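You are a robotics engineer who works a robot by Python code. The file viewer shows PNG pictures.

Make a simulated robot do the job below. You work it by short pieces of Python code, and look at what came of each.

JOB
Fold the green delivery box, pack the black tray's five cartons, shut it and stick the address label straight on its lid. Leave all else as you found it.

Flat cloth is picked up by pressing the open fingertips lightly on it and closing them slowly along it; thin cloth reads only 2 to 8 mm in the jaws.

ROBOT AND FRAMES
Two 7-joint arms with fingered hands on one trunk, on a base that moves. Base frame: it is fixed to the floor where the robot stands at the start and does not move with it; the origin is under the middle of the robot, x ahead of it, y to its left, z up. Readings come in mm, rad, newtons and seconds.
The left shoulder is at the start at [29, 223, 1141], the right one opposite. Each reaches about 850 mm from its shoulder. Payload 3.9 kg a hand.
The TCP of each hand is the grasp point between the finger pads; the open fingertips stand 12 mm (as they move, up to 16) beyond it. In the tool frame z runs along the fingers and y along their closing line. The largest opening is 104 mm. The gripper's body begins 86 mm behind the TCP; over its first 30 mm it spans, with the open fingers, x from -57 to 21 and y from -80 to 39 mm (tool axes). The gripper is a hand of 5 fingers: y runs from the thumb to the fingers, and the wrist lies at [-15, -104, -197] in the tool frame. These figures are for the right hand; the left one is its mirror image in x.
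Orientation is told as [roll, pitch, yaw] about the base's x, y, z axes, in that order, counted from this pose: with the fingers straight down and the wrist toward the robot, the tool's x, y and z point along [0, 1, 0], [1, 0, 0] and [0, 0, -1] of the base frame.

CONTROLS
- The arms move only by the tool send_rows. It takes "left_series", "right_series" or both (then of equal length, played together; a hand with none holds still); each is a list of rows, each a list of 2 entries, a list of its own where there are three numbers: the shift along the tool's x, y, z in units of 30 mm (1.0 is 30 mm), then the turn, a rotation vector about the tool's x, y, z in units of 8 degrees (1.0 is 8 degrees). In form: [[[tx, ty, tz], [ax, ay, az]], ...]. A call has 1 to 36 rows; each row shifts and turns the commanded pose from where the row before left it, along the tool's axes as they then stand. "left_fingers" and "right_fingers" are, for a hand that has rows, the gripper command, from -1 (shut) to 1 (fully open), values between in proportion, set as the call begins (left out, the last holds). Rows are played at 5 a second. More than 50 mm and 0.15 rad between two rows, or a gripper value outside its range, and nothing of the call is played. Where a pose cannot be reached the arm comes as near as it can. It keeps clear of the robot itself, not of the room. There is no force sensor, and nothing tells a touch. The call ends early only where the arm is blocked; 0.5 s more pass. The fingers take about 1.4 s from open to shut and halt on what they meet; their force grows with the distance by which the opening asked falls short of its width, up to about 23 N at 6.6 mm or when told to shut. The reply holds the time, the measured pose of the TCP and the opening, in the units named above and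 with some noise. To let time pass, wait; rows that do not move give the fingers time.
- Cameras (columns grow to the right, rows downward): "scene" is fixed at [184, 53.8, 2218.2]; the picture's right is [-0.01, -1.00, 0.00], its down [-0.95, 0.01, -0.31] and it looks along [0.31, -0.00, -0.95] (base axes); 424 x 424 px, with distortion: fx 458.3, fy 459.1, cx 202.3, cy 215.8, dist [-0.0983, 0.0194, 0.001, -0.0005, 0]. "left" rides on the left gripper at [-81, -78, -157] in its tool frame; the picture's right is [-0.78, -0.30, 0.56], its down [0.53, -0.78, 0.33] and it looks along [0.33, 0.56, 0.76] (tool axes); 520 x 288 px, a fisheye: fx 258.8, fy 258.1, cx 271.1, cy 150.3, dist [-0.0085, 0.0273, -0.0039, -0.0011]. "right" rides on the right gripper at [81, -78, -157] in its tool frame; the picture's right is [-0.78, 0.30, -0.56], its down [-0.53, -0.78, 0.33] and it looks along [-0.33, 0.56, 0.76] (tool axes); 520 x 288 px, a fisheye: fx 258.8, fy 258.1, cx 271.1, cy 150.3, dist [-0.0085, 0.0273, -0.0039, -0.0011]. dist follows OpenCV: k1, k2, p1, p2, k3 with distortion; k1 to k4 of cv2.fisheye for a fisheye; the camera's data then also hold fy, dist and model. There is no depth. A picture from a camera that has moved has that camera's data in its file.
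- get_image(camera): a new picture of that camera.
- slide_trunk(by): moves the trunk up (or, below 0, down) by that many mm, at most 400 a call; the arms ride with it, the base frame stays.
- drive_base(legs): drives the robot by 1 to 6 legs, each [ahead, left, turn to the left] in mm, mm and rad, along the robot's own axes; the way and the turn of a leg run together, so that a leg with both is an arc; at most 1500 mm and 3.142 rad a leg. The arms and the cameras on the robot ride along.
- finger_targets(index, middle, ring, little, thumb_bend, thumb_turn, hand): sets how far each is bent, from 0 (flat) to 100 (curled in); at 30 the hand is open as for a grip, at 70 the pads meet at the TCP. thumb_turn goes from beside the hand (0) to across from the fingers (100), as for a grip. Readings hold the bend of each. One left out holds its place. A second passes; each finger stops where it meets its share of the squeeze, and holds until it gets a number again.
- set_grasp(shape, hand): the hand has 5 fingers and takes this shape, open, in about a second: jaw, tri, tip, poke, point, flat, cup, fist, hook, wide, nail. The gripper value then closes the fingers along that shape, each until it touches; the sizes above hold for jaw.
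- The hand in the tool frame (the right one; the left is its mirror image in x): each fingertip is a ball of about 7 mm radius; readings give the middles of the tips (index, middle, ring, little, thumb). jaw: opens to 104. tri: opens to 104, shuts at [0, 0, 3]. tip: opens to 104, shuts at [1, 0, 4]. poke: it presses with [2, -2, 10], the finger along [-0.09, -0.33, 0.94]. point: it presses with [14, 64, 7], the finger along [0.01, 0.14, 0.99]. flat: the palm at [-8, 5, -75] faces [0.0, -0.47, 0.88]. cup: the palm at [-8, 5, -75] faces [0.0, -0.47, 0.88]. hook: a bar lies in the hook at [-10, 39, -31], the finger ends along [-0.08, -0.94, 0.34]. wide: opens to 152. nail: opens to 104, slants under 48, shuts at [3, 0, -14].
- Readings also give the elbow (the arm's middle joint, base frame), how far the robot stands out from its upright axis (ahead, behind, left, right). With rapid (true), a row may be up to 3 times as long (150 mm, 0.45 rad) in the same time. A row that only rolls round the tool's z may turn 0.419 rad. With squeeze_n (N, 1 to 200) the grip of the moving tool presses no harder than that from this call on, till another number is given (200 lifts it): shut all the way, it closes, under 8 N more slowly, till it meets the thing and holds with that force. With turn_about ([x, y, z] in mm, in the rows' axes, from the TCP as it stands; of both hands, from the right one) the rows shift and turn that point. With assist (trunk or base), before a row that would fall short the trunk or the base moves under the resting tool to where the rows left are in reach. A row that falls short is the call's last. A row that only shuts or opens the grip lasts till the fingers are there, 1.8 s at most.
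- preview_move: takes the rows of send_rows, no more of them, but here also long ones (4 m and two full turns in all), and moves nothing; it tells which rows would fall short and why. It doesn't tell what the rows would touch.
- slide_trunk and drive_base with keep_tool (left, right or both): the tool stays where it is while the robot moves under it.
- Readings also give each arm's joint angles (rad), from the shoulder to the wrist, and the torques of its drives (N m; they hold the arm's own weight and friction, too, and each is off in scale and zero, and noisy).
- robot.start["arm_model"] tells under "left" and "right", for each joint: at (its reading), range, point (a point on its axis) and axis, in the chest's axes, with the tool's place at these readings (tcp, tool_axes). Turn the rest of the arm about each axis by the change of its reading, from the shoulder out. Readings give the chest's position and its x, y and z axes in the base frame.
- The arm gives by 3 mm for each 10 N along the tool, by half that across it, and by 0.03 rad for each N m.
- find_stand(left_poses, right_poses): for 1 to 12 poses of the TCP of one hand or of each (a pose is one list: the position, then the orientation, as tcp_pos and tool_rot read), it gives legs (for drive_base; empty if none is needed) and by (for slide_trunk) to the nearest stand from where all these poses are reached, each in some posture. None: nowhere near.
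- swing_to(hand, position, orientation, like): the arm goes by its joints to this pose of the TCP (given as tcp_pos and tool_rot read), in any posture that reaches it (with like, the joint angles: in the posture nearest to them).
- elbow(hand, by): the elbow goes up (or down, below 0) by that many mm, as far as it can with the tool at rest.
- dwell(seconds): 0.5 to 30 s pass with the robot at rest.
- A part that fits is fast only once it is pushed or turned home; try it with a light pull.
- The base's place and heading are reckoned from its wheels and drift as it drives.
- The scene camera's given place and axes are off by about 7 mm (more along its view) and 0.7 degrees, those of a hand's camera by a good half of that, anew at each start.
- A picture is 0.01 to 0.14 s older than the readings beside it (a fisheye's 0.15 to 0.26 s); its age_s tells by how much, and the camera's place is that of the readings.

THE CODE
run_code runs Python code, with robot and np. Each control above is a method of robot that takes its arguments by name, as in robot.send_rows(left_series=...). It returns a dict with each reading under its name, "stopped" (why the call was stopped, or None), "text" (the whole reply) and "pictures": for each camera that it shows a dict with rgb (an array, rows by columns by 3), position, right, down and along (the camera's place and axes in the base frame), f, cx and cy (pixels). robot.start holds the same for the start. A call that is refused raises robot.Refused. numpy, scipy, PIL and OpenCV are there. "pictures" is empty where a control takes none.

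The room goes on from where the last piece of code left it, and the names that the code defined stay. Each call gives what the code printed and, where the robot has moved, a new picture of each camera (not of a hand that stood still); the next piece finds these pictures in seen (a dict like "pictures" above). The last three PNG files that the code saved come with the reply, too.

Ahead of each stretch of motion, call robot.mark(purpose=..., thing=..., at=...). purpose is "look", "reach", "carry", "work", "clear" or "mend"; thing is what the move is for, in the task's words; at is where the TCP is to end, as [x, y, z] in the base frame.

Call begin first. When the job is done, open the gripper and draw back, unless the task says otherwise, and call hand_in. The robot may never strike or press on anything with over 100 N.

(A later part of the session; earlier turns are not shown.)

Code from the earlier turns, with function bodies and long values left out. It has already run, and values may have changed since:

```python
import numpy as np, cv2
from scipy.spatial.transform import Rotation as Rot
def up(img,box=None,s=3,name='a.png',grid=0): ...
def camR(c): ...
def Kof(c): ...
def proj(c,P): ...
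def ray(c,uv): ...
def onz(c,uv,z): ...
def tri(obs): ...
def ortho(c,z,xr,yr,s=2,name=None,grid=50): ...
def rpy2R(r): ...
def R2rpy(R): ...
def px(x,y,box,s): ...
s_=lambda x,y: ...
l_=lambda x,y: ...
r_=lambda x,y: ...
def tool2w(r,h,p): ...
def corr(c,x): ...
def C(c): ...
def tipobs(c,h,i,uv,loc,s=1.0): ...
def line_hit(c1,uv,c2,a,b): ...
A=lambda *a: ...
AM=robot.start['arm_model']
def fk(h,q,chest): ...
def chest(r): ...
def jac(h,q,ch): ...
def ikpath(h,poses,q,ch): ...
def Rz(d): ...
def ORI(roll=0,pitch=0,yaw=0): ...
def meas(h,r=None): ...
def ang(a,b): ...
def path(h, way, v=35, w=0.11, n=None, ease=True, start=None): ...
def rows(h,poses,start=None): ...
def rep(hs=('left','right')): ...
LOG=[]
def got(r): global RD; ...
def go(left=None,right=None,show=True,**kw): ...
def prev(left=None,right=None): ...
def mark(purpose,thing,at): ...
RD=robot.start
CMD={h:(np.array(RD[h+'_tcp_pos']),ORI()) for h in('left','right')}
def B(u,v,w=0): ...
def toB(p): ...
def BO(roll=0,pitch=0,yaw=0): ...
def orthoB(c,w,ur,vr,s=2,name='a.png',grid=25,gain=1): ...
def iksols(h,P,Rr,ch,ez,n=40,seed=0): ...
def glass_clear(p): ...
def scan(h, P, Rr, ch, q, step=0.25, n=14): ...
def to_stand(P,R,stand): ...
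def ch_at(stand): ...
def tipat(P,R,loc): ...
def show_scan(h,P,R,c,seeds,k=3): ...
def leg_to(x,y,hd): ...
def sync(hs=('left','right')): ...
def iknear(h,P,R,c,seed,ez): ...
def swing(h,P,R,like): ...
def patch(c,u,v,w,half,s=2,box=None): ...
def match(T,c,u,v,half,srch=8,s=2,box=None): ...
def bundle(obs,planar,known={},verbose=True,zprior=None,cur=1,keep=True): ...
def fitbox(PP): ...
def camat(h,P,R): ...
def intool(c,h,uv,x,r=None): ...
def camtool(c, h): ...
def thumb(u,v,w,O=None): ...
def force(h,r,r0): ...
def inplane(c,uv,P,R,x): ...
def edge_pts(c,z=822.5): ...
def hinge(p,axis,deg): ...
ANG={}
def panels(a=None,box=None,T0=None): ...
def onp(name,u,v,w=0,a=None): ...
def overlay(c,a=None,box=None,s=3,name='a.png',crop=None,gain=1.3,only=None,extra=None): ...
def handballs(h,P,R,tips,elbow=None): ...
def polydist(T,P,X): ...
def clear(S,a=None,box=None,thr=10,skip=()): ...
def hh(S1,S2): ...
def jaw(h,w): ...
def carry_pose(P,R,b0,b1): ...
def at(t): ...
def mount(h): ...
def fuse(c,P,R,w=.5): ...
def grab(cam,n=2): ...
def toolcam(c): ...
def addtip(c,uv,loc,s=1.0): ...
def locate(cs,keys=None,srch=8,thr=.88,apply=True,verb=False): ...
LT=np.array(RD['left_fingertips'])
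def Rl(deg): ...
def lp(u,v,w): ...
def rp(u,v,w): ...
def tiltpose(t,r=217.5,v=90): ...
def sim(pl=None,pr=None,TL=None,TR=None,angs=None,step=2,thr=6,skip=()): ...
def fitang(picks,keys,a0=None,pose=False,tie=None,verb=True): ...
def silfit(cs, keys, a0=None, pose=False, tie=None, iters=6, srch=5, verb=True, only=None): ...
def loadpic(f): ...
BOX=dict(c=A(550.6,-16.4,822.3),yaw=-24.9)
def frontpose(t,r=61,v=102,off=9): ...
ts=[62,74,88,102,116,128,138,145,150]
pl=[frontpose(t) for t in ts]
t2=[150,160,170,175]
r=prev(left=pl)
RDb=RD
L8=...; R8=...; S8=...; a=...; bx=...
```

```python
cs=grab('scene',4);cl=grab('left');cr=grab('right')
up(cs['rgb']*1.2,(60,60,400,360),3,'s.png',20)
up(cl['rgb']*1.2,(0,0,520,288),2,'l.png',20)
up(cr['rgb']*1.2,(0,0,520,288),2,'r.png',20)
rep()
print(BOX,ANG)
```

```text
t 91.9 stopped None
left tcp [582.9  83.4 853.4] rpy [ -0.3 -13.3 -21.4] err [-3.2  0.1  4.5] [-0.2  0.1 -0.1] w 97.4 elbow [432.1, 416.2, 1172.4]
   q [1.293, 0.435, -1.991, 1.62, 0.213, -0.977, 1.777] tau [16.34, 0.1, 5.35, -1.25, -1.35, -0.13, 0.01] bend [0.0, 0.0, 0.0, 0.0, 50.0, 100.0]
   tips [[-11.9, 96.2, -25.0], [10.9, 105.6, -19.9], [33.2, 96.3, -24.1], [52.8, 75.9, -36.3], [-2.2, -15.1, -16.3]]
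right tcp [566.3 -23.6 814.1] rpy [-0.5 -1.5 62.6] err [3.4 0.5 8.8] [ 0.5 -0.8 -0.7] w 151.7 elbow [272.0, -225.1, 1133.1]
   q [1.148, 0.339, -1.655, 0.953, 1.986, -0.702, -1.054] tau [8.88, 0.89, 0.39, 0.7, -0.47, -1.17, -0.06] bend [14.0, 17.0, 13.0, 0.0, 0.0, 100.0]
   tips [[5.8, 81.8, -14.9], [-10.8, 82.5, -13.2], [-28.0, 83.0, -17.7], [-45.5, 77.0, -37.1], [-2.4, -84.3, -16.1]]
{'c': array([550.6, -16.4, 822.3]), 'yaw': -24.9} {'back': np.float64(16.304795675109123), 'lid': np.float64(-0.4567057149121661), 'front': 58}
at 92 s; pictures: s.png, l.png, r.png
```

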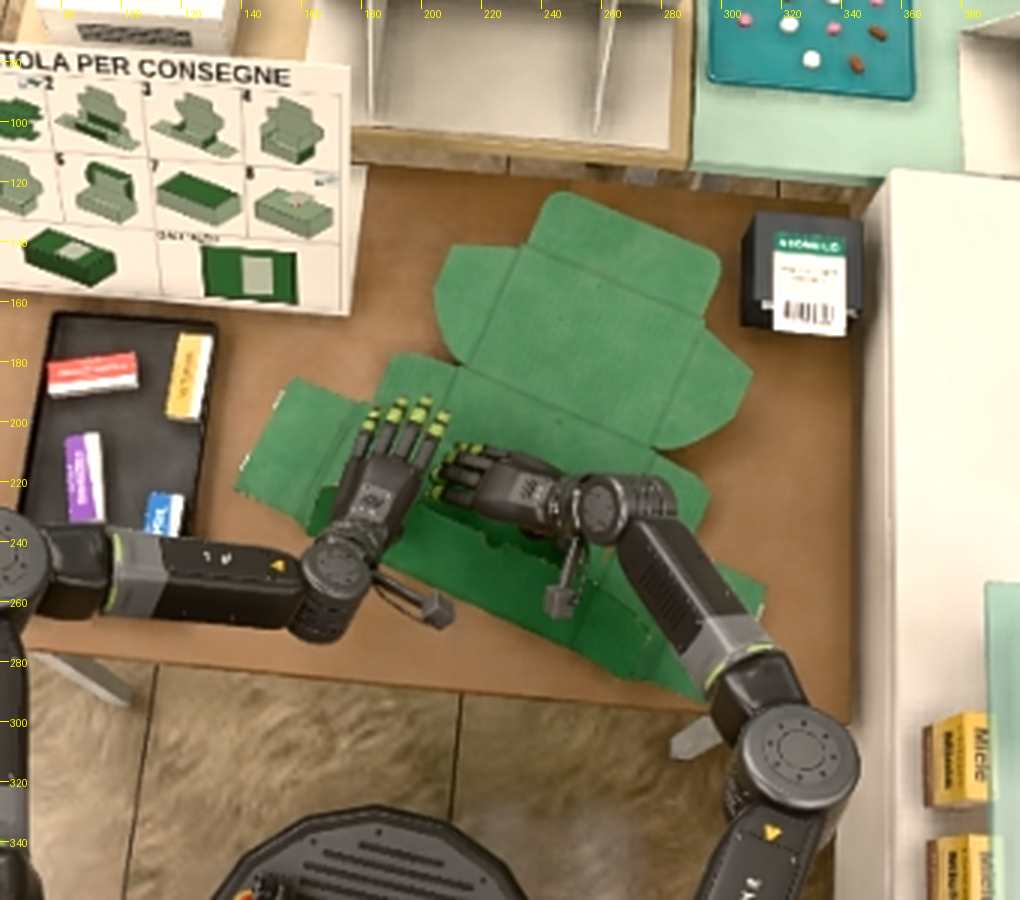

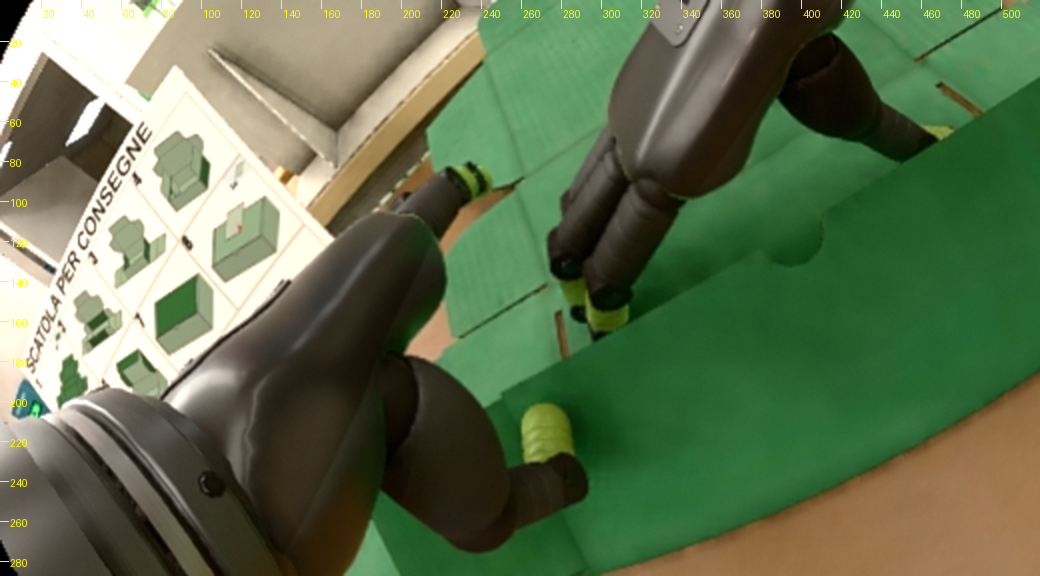

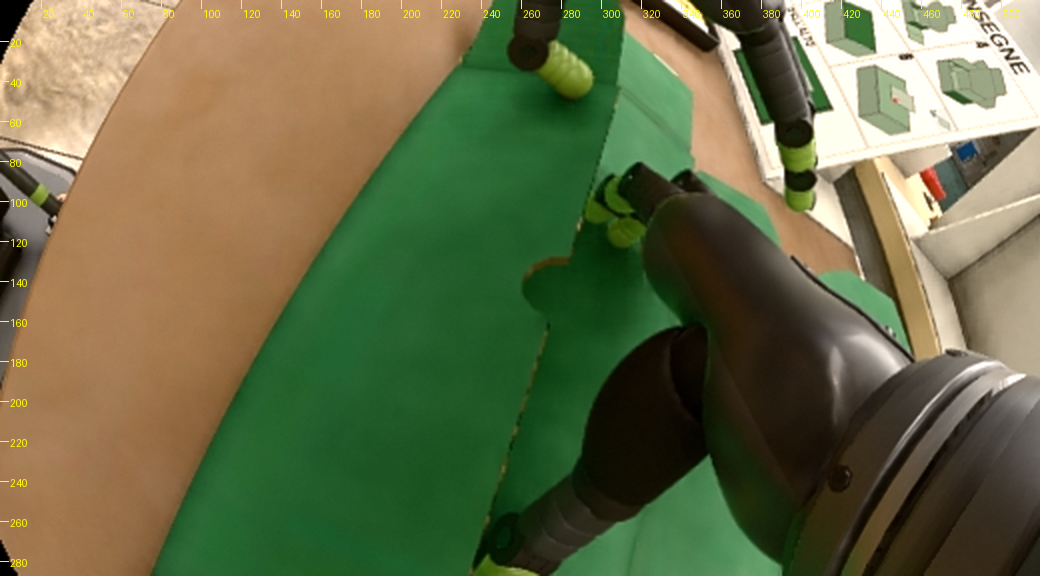

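```python
a,bx=silfit([cs,cl,cr],['front','back','lid'],dict(front=146),pose=True)
BOX0=dict(BOX);BOX.update(bx)
print(toB(tool2w(RD,'left',RD['left_fingertips'][4])).round(1),[toB(tool2w(RD,'right',t)).round(1) for t in RD['right_fingertips']])
pl=[frontpose(t,v=104) for t in (158,166)]
print([ (p[0]-CMD['left'][0]).round(1) for p in pl])
sim(pl,None,angs=[dict(front=155),dict(front=163)],step=1)
```

```text
{'front': (146.0, 1.0), 'back': (16.1, 0.4), 'lid': (0.1, 0.7)} [553.6 -16.6 822.3] -25.85 n [330, 118, 155] med 0.41
[-35.5  99.2  43.5] [array([10.8, 80.7,  8.9]), array([27.4, 81. ,  7.3]), array([44.6, 80.9, 12. ]), array([61.8, 73.9, 31.3]), array([ 14.4, -85.5,   5.6])]
[array([ 9.9, -1.1, -7.1]), array([ 13.4,  -2.8, -14.8])]
0 thumbT-index2:32 gl 178 ik 0 0 | L front/thumbT:-1 front/thumb2:1 earFL/thumbT:5 earFL/thumb2:6 | R base/indexT:-8 base/thumbT:-7 base/middleT:-6 base/ringT:-6 base/thumb2:-5 base/index2:0 base/middle2:0 base/ring2:3 front/index1:3 front/index2:4 front/thumb1:6
1 thumbT-index2:27 gl 178 ik 0 0 | L front/thumbT:-1 front/thumb2:0 front/thumb1:5 earFL/thumb2:5 earFL/thumbT:5 | R base/indexT:-8 base/thumbT:-7 base/middleT:-6 base/ringT:-6 base/thumb2:-5 base/index2:0 base/middle2:0 front/index2:1 base/ring2:3 front/thumb1:4 front/index1:5 front/thumb2:6
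at 92 s; pictures: none, as the robot has not moved
```

```python
pl=[frontpose(t,v=102) for t in (157,163,169)]
mark('work','green delivery box: front wall',pl[-1][0]);R146=RD
go(left=pl);rep(['right'])
cs=grab('scene');cl=grab('left');cr=grab('right')
a,bx=silfit([cs,cl,cr],['front','back'],dict(front=164),pose=True)
print(toB(tool2w(RD,'left',RD['left_fingertips'][4])).round(1),force('left',RD,R146))
overlay(cl,a,bx,2,'l.png');overlay(cr,a,bx,2,'r.png')
```

```text
t 93.1 stopped None
left tcp [596.9  78.3 842.8] rpy [ -0.7 -14.  -22. ] err [-2.8  0.1 11.7] [-0.9 -0.3  0.1] w 94.2 elbow [435.8, 402.1, 1166.4]
   q [1.288, 0.41, -2.002, 1.539, 0.202, -0.904, 1.785] tau [10.45, -0.38, 1.64, -2.94, -0.19, 0.52, 0.0] bend [0.0, 0.0, 0.0, 0.0, 50.0, 96.0]
   tips [[-11.9, 96.2, -25.0], [10.9, 105.6, -19.9], [33.2, 96.3, -24.1], [52.8, 75.9, -36.3], [-3.3, -12.9, -23.3]]
t 93.1 stopped None
right tcp [566.4 -24.5 814.8] rpy [-0.6 -1.4 62.9] err [ 3.5 -0.4  9.5] [ 0.3 -0.8 -0.5] w 151.8 elbow [273.2, -226.2, 1132.5]
   q [1.15, 0.337, -1.653, 0.946, 1.988, -0.709, -1.061] tau [8.02, -0.13, 1.25, 2.06, 0.23, -1.62, 0.14] bend [14.0, 16.0, 13.0, 0.0, 0.0, 100.0]
   tips [[4.9, 81.5, -15.9], [-10.7, 82.5, -13.0], [-28.0, 83.0, -17.7], [-45.5, 77.0, -37.1], [-2.4, -84.3, -16.1]]
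{'front': (176.7, 0.8), 'back': (16.4, 0.2)} [560.6 -21.7 822.3] -29.94 n [350, 123, 136] med 0.46
[-20.4 100.   40. ] [  7.8  -2.5 -17.4]
at 93 s; pictures: scene, left, l.png, r.png
```

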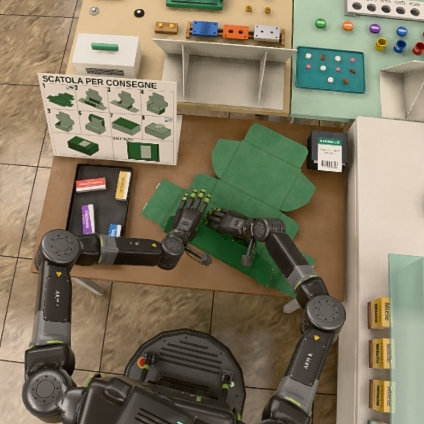

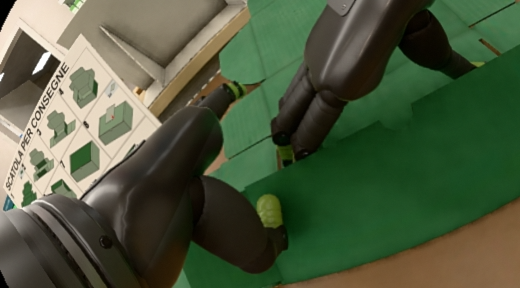

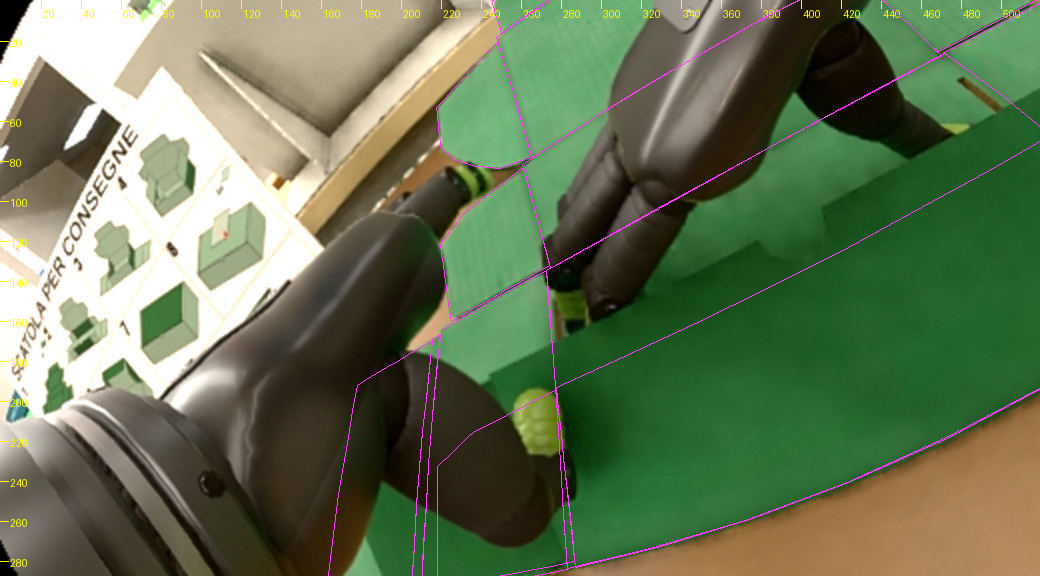

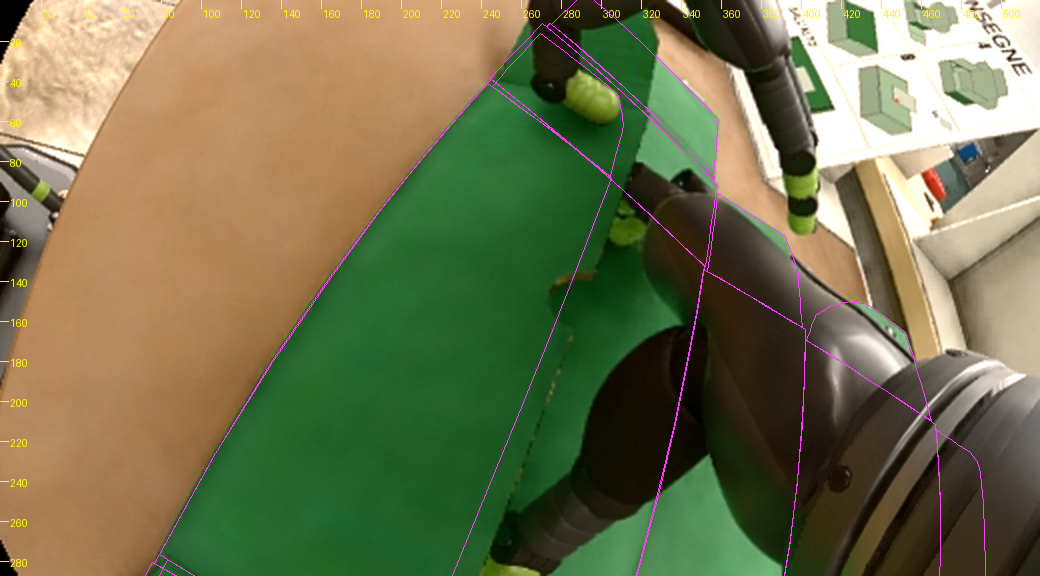

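```python
a,bx=silfit([cs,cl,cr],['back'],dict(front=148),pose=True,only=['base','back','lid','tuck','flapL','flapR','earBL','earBR','outL','inL','outR','inR']);BOX.update(bx)
a,_=silfit([cs,cl,cr],['front'],dict(front=148),srch=3)
c146=(cs,cl,cr)
overlay(cl,a,None,2,'l0.png')
pl=path('left',[frontpose(t,v=102) for t in (140,120,100,80,58)],v=16)
print(len(pl))
mark('clear','green delivery box: front wall',pl[-1][0])
go(left=pl)
cs=grab('scene');cl=grab('left');cr=grab('right')
a,bx=silfit([cs,cl,cr],['front','back'],dict(front=70),pose=True)
overlay(cl,a,bx,2,'l.png');overlay(cs,a,bx,4,'s.png',crop=(120,100,380,330))
```

```text
{'back': (16.4, 0.2)} [560.8 -21.3 822.3] -29.99 n [288, 94, 84] med 0.41
{'front': (151.4, 1.2)} [560.8 -21.3 822.3] -29.99 n [346, 125, 132] med 0.44
9
t 95.4 stopped None
left tcp [527.8 116.9 857.9] rpy [  0.  -15.1 -31.6] err [-0.5 -0.4 -0.3] [ 0.1  0.2 -0.2] w 97.8 elbow [420.3, 464.8, 1180.5]
   q [1.295, 0.609, -2.059, 1.878, 0.01, -0.946, 1.784] tau [14.75, 0.3, 5.5, 1.73, -0.99, -0.02, -0.05] bend [0.0, 0.0, 0.0, 0.0, 50.0, 100.0]
   tips [[-11.9, 96.2, -25.0], [10.9, 105.6, -19.9], [33.2, 96.3, -24.1], [52.8, 75.9, -36.3], [-3.1, -15.3, -14.3]]
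{'front': (78.9, 0.3), 'back': (15.8, 0.1)} [562.4 -20.2 822.3] -30.16 n [337, 92, 90] med 0.48
at 95 s; pictures: scene, left, l0.png, l.png, s.png
```

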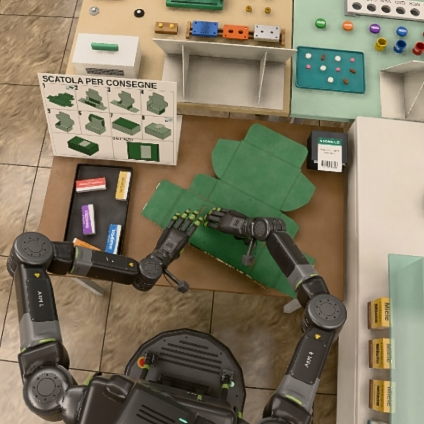

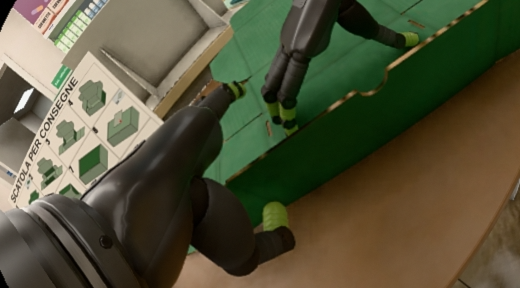

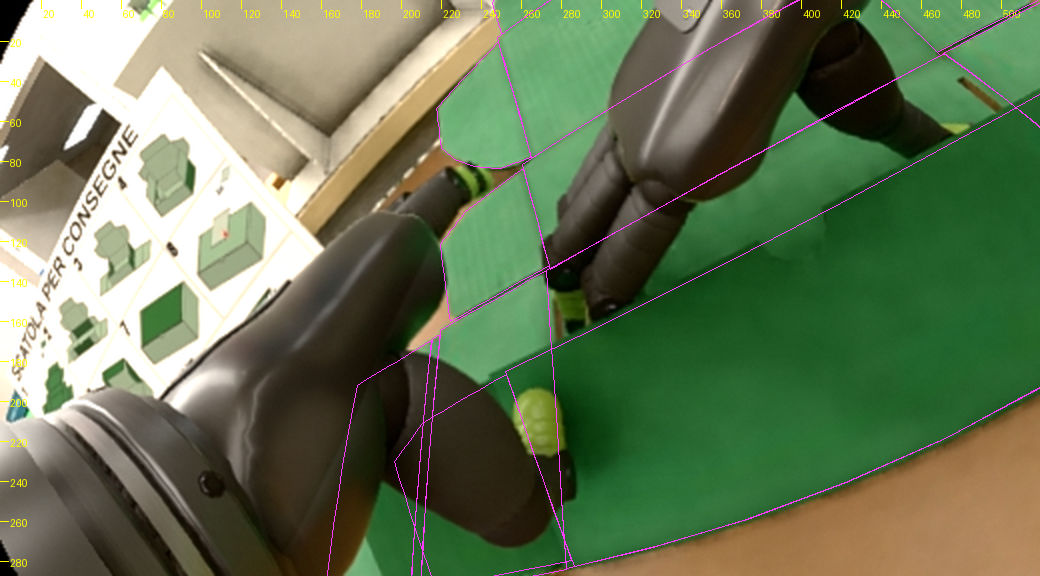

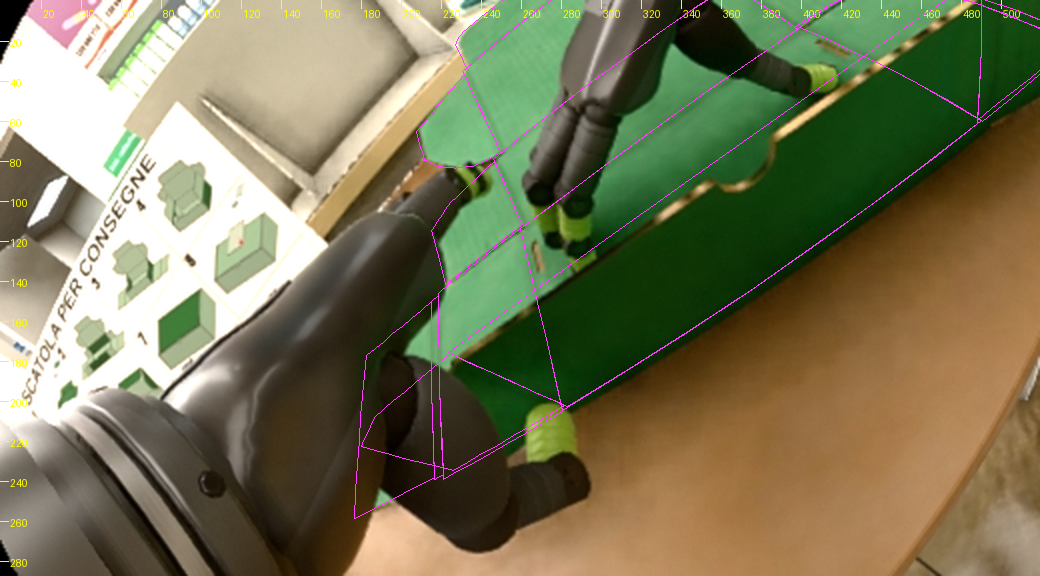

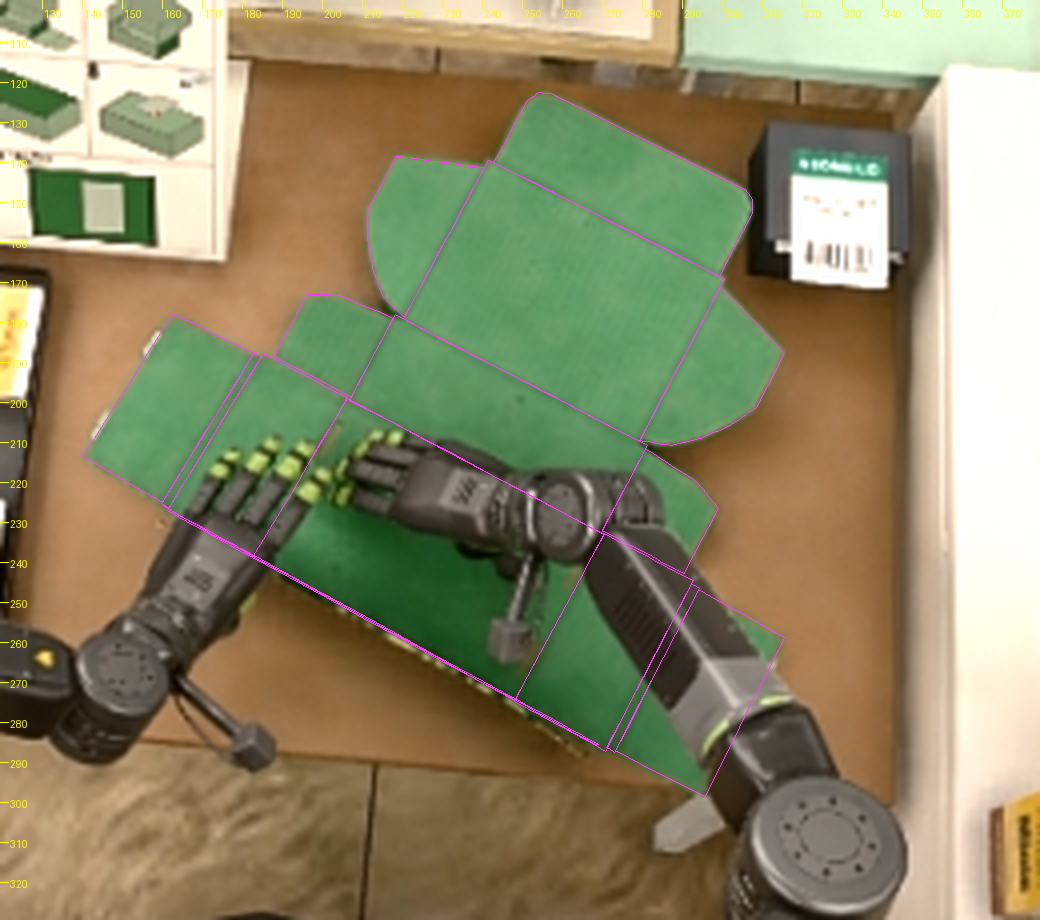

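```python
BOX.update(bx);ANG.update(front=77,back=15.8,lid=0)
print([toB(tool2w(RD,'right',t)).round(1) for t in RD['right_fingertips']])
print([toB(tool2w(RD,'left',t)).round(1) for t in RD['left_fingertips']],toB(CMD['left'][0]))
print(np.array(AM['left']['range']).round(2).tolist());print(np.array(AM['right']['range']).round(2).tolist())
def wallpt(s,dv,m,h,fa=None):
    # point in front-wall coordinates: dv outward from the ear crease, m inward from the wall, h up the wall
    t=np.radians(ANG['front'] if fa is None else fa)
    return B(-76.5-h*np.cos(t)+m*np.sin(t),s*(114.5+dv),-.8+h*np.sin(t)+m*np.cos(t))
def WO(s,psi,fa=None):
    fa=ANG['front'] if fa is None else fa
    return Rz(BOX['yaw'])@Rot.from_euler('y',fa-90,degrees=True).as_matrix()@ORI(0,0,s*psi)
def earsweep(h,op=42,hh_=46):
    s=1 if h=='left' else -1;ix=jaw(h,op)[0]
    return [tipat(wallpt(s,dv,m,hh_),WO(s,ps),ix) for dv,m,ps in ((42,-42,0),(39,-8,2),(28,21,4),(8,41,6),(-15,48,8),(-38,49,8))]
W=earsweep('left')
P0=(W[0][0]+Rz(BOX['yaw'])@A(-22,0,14),W[0][1])
print(toB(P0[0]),[toB(w[0]).round() for w in W])
p1=path('left',[(CMD['left'][0]+Rz(BOX['yaw'])@A(-25,15,14),CMD['left'][1]),P0])
sim(p1,None,step=1)
p2=path('left',W,v=20,start=P0);print(len(p1),len(p2))
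sim(p2,None,TL=jaw('left',42),step=1,thr=4,skip=('base',))
prev(left=p1+p2);
```

```text
[array([-3.1, 81.4, 10.7]), array([12.8, 80.7,  8.2]), array([30.3, 82.9, 13.4]), array([48.1, 77.4, 32.7]), array([ 12.6, -86.3,   8.1])]
[array([-12.7,  87.1,  84.8]), array([ -1.7, 109.6,  82.3]), array([-11.3, 132.2,  83.9]), array([-33.6, 152.3,  90.4]), array([-117.3,   98.5,   45.4])] [-98.53965157 101.6726375   35.89292733]
[[-1.15, 2.97], [-0.4, 2.57], [-2.57, 2.57], [0.03, 2.51], [-2.86, 2.86], [-2.01, 2.01], [-3.0, 3.0]]
[[-1.15, 2.97], [-0.4, 2.57], [-2.57, 2.57], [0.03, 2.51], [-2.86, 2.86], [-2.01, 2.01], [-3.0, 3.0]]
[-177.86261163  162.5          45.77843383] [array([-156.,  163.,   32.]), array([-123.,  159.,   39.]), array([-95., 147.,  46.]), array([-75., 126.,  50.]), array([-69., 102.,  52.]), array([-68.,  79.,  52.])]
0 indexT-middle1:58 gl 174 ik 0 0 | L  | R base/indexT:-8 base/thumbT:-8 base/ringT:-6 base/middleT:-5 base/thumb2:-4 base/middle2:-1 base/index2:0 base/ring2:3
1 indexT-middle1:78 gl 174 ik 0 0 | L  | R base/indexT:-8 base/thumbT:-8 base/ringT:-6 base/middleT:-5 base/thumb2:-4 base/middle2:-1 base/index2:0 base/ring2:3
2 indexT-index1:101 gl 174 ik 0 0 | L  | R base/indexT:-8 base/thumbT:-8 base/ringT:-6 base/middleT:-5 base/thumb2:-4 base/middle2:-1 base/index2:0 base/ring2:3
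3 indexT-index1:118 gl 174 ik 0 0 | L  | R base/indexT:-8 base/thumbT:-8 base/ringT:-6 base/middleT:-5 base/thumb2:-4 base/middle2:-1 base/index2:0 base/ring2:3
4 11
0 index2-index2:143 gl 174 ik 0 0 | L  | R 
1 index2-index2:133 gl 174 ik 0 0 | L  | R 
2 indexT-index2:122 gl 174 ik 0 0 | L earFL/middle1:-2 earFL/middle2:-1 | R 
3 indexT-index2:110 gl 174 ik 0 0 | L earFL/index2:-9 earFL/middle2:-8 earFL/ring2:-3 earFL/index1:-2 earFL/indexT:4 earFL/ringT:4 | R 
4 indexT-index2:96 gl 174 ik 0 0 | L earFL/middleT:-3 earFL/ringT:-3 earFL/indexT:-2 earFL/index2:1 earFL/ring2:2 earFL/middle2:3 | R 
5 indexT-index2:81 gl 174 ik 0 0 | L  | R 
6 indexT-index2:66 gl 174 ik 0 0 | L  | R 
7 indexT-index1:51 gl 174 ik 0 0 | L  | R 
8 indexT-index1:39 gl 174 ik 0 0 | L front/thumbT:1 front/thumb2:3 | R 
9 indexT-index1:31 gl 174 ik 0 0 | L front/thumbT:0 front/thumb2:1 | R 
10 indexT-index1:25 gl 174 ik 0 0 | L front/thumbT:0 front/thumb2:1 | R 
15 rows: every row is in reach
left fingertips at the last pose, as now bent (base frame): [[621.0, 38.0, 920.0], [640.0, 55.0, 917.0], [639.0, 79.0, 918.0], [626.0, 107.0, 925.0], [526.0, 86.0, 886.0]]
at 95 s; pictures: scene
```

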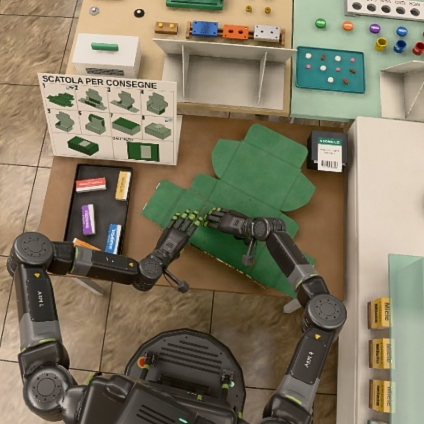

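```python
mark('reach','green delivery box: front-left ear',W[0][0])
go(left=p1,show=False)
got(robot.set_grasp(shape='jaw',hand='left'))
cl0=grab('left');print(np.array(RD['left_fingertips']).tolist())
up(cl0['rgb']*1.2,(0,0,520,288),2,'l0.png',20)
mark('work','green delivery box: front-left ear',W[-1][0])
go(left=p2,left_fingers=-0.19,squeeze_n=10)
cs=grab('scene');cl=grab('left');cr=grab('right')
overlay(cl,dict(earFL=134),None,2,'l.png');overlay(cr,dict(earFL=134),None,2,'r.png')
```

```text
[[-5.9, 61.6, 1.0], [11.0, 61.7, 3.2], [28.0, 62.6, -0.7], [44.6, 57.9, -20.3], [0.2, -58.4, 1.7]]
t 100.8 stopped None
left tcp [543.6  79.9 874.4] rpy [ -1.9 -13.1 -21.9] err [ 0.3 -1.9 -0. ] [-0.1 -0.2 -0. ] w 42.3 elbow [435.4, 425.3, 1182.3]
   q [1.335, 0.473, -2.009, 1.808, 0.209, -1.079, 1.826] tau [15.81, 0.44, 5.29, 1.56, -0.81, -0.03, -0.1] bend [54.0, 54.0, 54.0, 54.0, 53.0, 100.0]
   tips [[-5.5, 27.6, 4.2], [11.2, 28.2, 4.1], [28.5, 28.5, -0.2], [43.5, 29.4, -11.1], [-0.7, -30.6, 2.4]]
at 101 s; pictures: scene, left, l0.png, l.png, r.png
```

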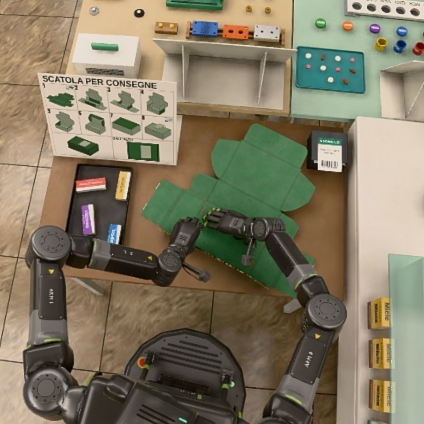

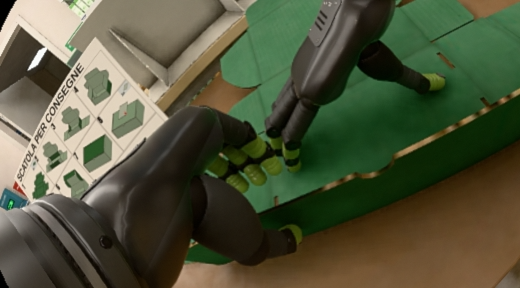

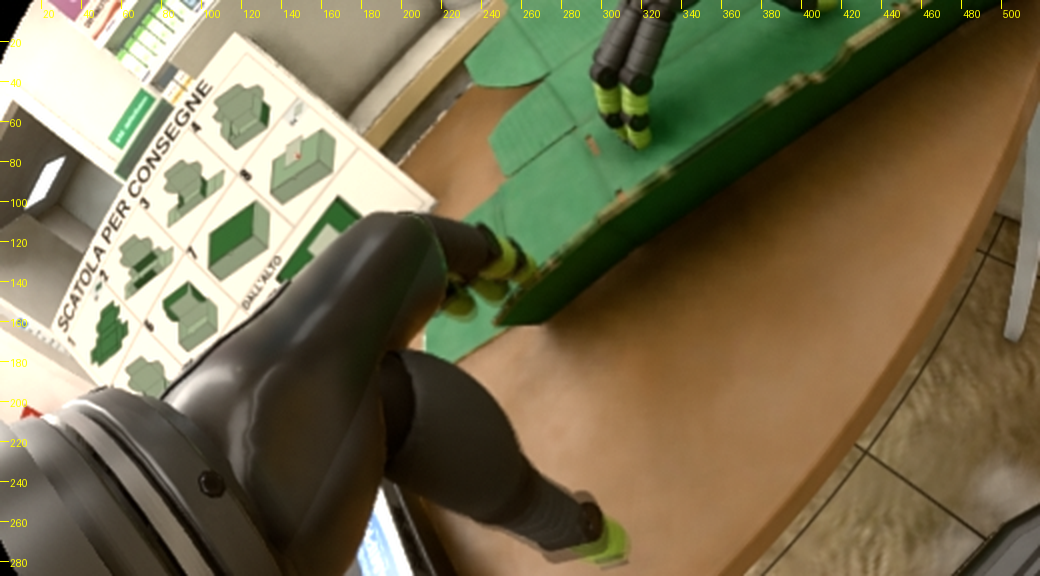

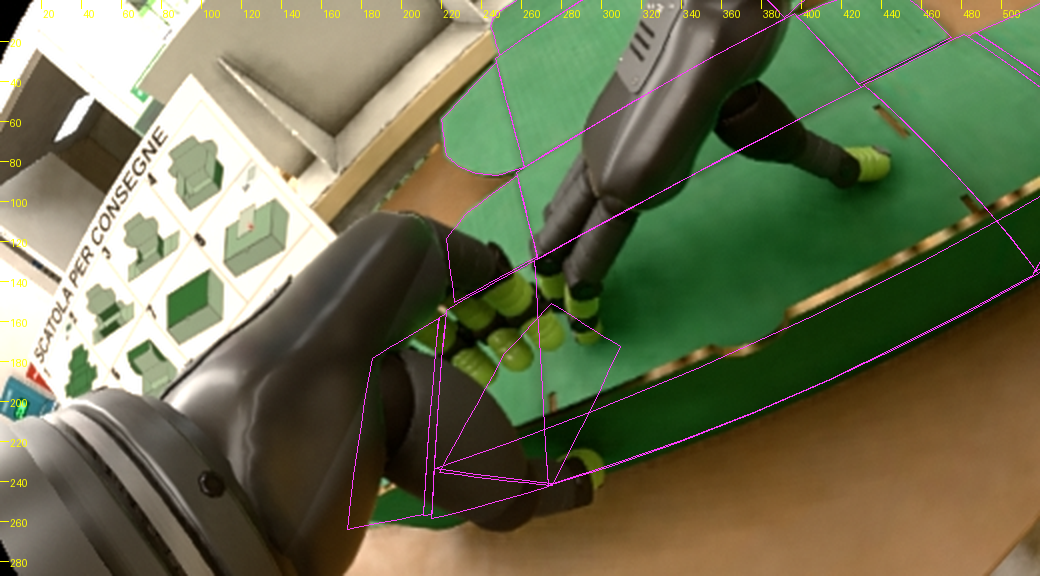

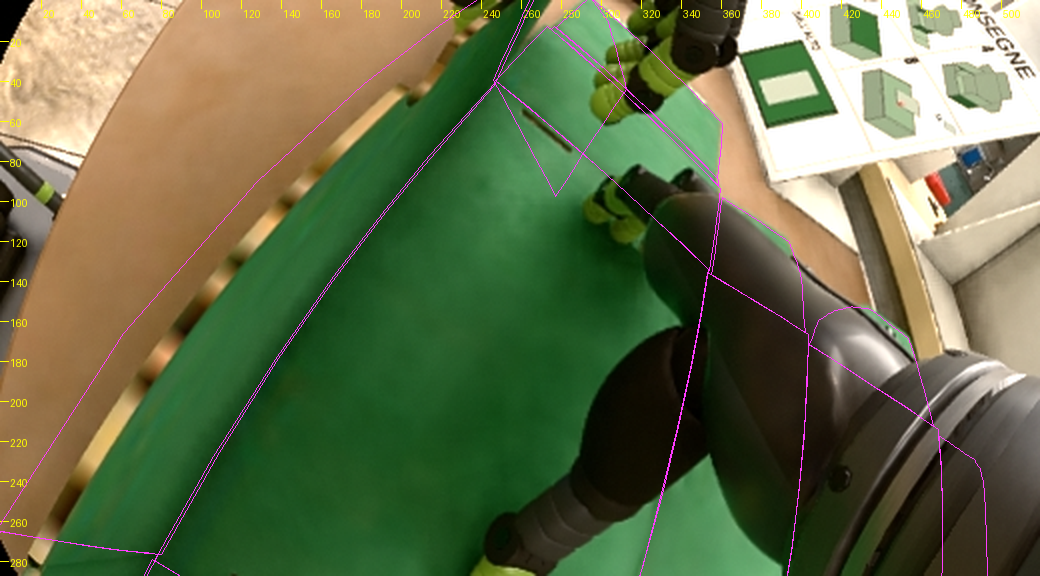

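```python
cs=grab('scene',6)
a,bx=silfit([cs,cl,cr],['front','back','earFL'],dict(front=84,earFL=5),pose=True)
overlay(cs,a,bx,8,'s.png',crop=(140,180,260,290),only=['earFL'])
up(cl['rgb']*1.8,(160,120,360,288),5,'l.png',10)
up(cr['rgb']*1.8,(160,0,380,140),5,'r.png',10)
```

```text
{'front': (84.0, 0.3), 'back': (16.2, 0.2), 'earFL': (-5.0, 0.6)} [561.8 -20.2 822.3] -29.96 n [333, 103, 80] med 0.55
at 101 s; pictures: s.png, l.png, r.png
```

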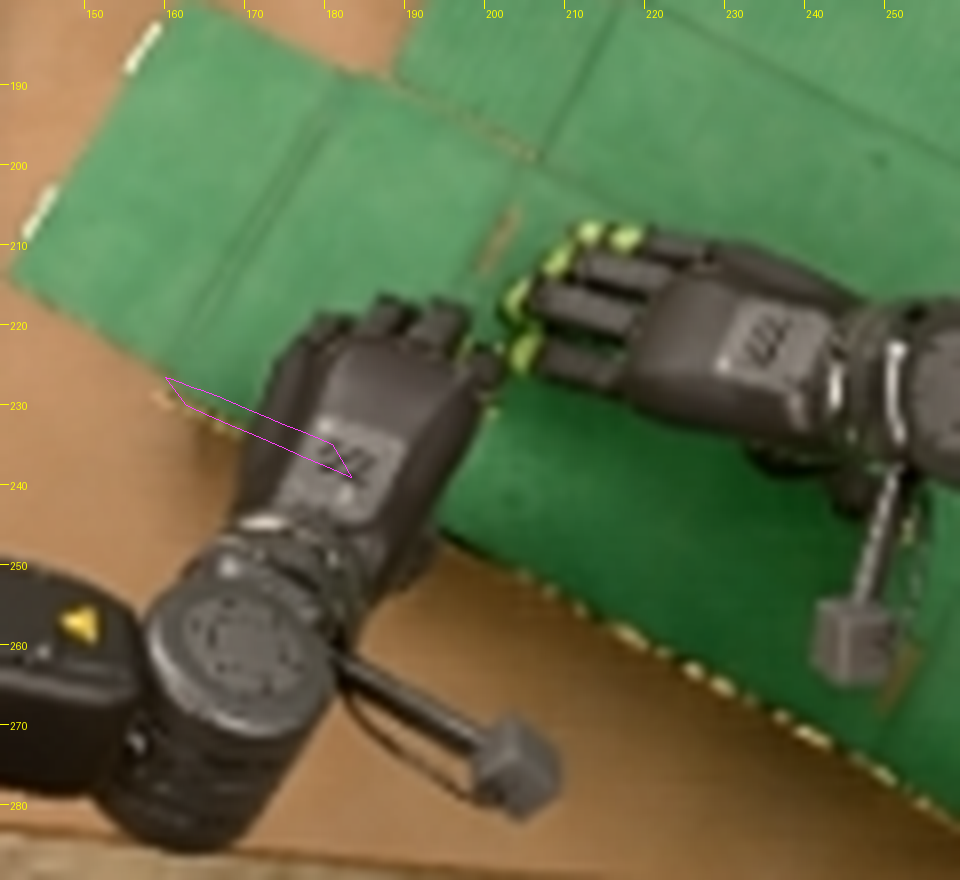

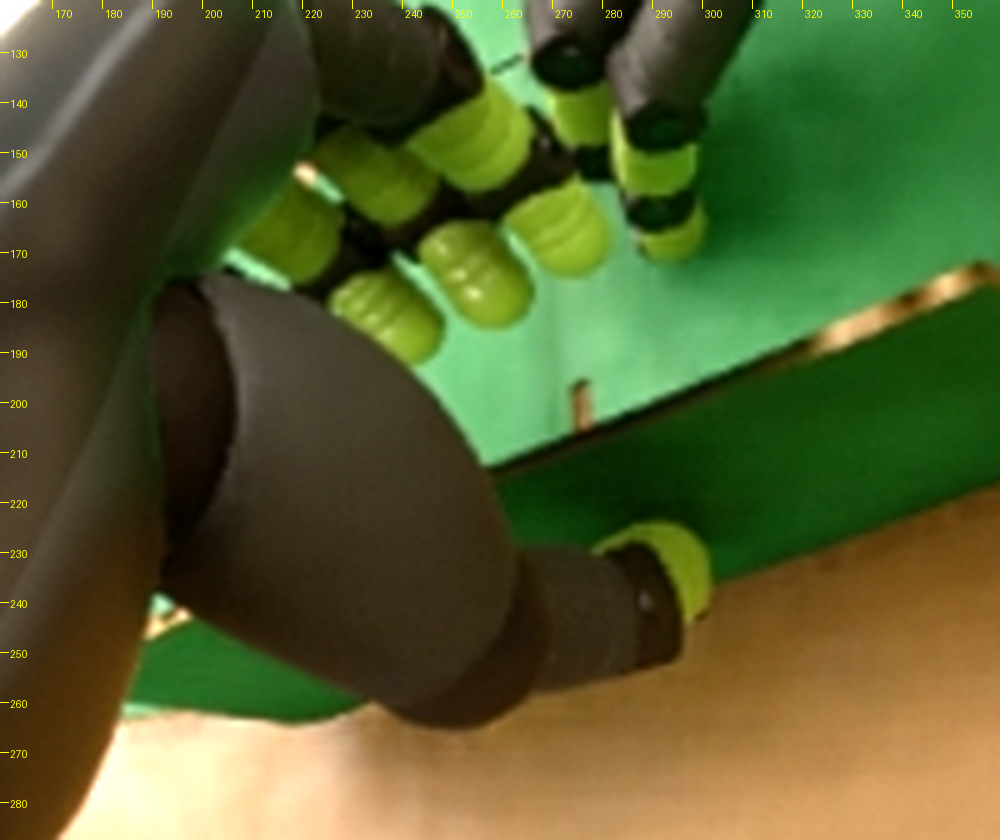

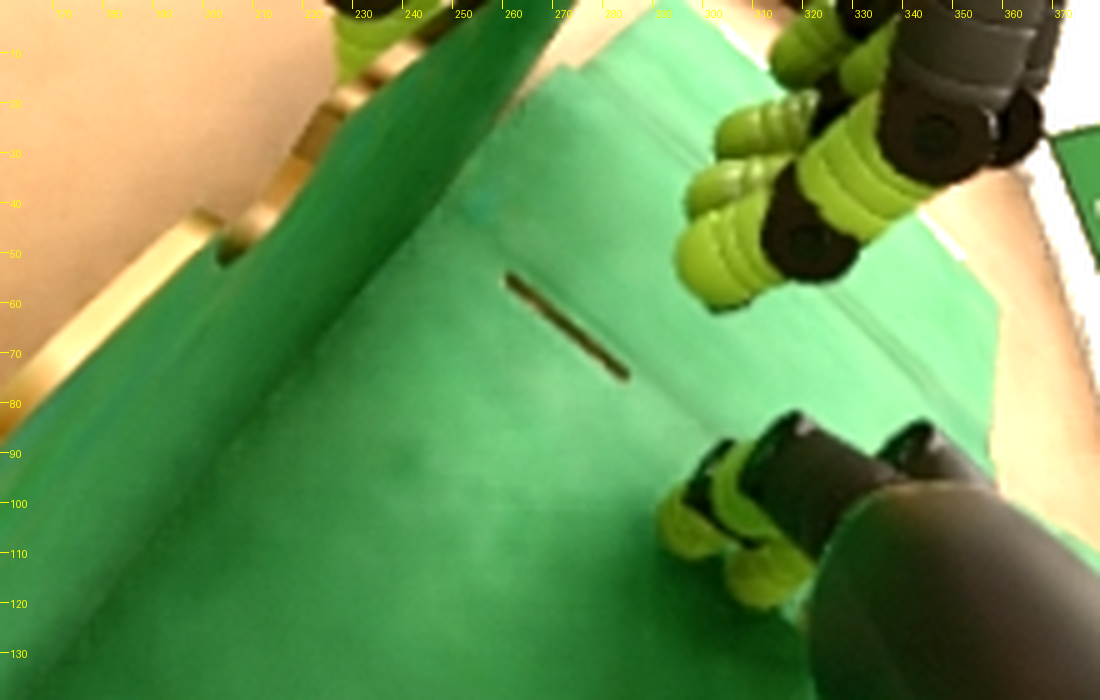

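```python
def ballsx(c,h,P,R,tips):
    ex=[]
    for t in tips:
        p=P+R@np.array(t);d=p-c['position'];e1=np.cross(d,A(0,0,1));e1/=np.linalg.norm(e1);e2=np.cross(d,e1);e2/=np.linalg.norm(e2)
        ex.append([p+7.3*(np.cos(x)*e1+np.sin(x)*e2) for x in np.linspace(0,6.3,14)])
    return ex
overlay(cl0,dict(front=77),None,6,'l0.png',crop=(190,70,350,200),gain=1.8,only=['earFL','front','outL'],extra=ballsx(cl0,'left',*cl0['tcp'],cl0['tips']))
print(toB(cl0['tcp'][0]),[toB(cl0['tcp'][0]+cl0['tcp'][1]@t).round(1) for t in cl0['tips']])
overlay(cl,a,bx,3,'l.png',crop=(150,60,520,288),gain=1.5,only=['earFL','front','outL'],extra=ballsx(cl,'left',*cl['tcp'],cl['tips']))
overlay(cr,a,bx,3,'r.png',crop=(0,0,370,288),gain=1.5,only=['earFL','front','outL'])
print([toB(tool2w(RD,'left',t)).round(1) for t in RD['left_fingertips']])
for l in LOG[-5:]:
    print(l['time'],l['left_tcp_pos'],l['left_joint torques'],l['left_bend'],l['right_tcp_pos'])
```

```text
[-178.18477364  162.54615587   46.6       ] [array([-118. ,  156.6,   59.6]), array([-117.4,  173.5,   57.5]), array([-117.3,  190.5,   61.4]), array([-126.4,  207.2,   79.4]), array([-234.7,  162.8,   31.7])]
[array([-38.2,  75.5,  54.4]), array([-39.9,  92.1,  54.1]), array([-43. , 109.3,  57.8]), array([-46.6, 124.2,  68.2]), array([-95.4,  72.1,  42.9])]
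93.1 [596.9, 78.3, 842.8] [10.45, -0.38, 1.64, -2.94, -0.19, 0.52, 0.0] [0.0, 0.0, 0.0, 0.0, 50.0, 96.0] [566.4, -24.5, 814.8]
95.4 [527.8, 116.9, 857.9] [14.75, 0.3, 5.5, 1.73, -0.99, -0.02, -0.05] [0.0, 0.0, 0.0, 0.0, 50.0, 100.0] [568.2, -24.7, 815.6]
96.8 [489.9, 210.0, 867.7] [12.13, 0.87, 4.88, 2.71, -0.78, -0.15, 0.0] [0.0, 0.0, 0.0, 0.0, 50.0, 100.0] [567.7, -24.4, 813.2]
97.7 [490.0, 209.9, 868.9] [11.79, 1.03, 3.44, 2.39, -0.48, -0.12, -0.11] [29.0, 28.0, 28.0, 30.0, 33.0, 100.0] [567.9, -23.9, 813.1]
100.8 [543.6, 79.9, 874.4] [15.81, 0.44, 5.29, 1.56, -0.81, -0.03, -0.1] [54.0, 54.0, 54.0, 54.0, 53.0, 100.0] [567.1, -22.2, 813.2]
at 101 s; pictures: l0.png, l.png, r.png
```

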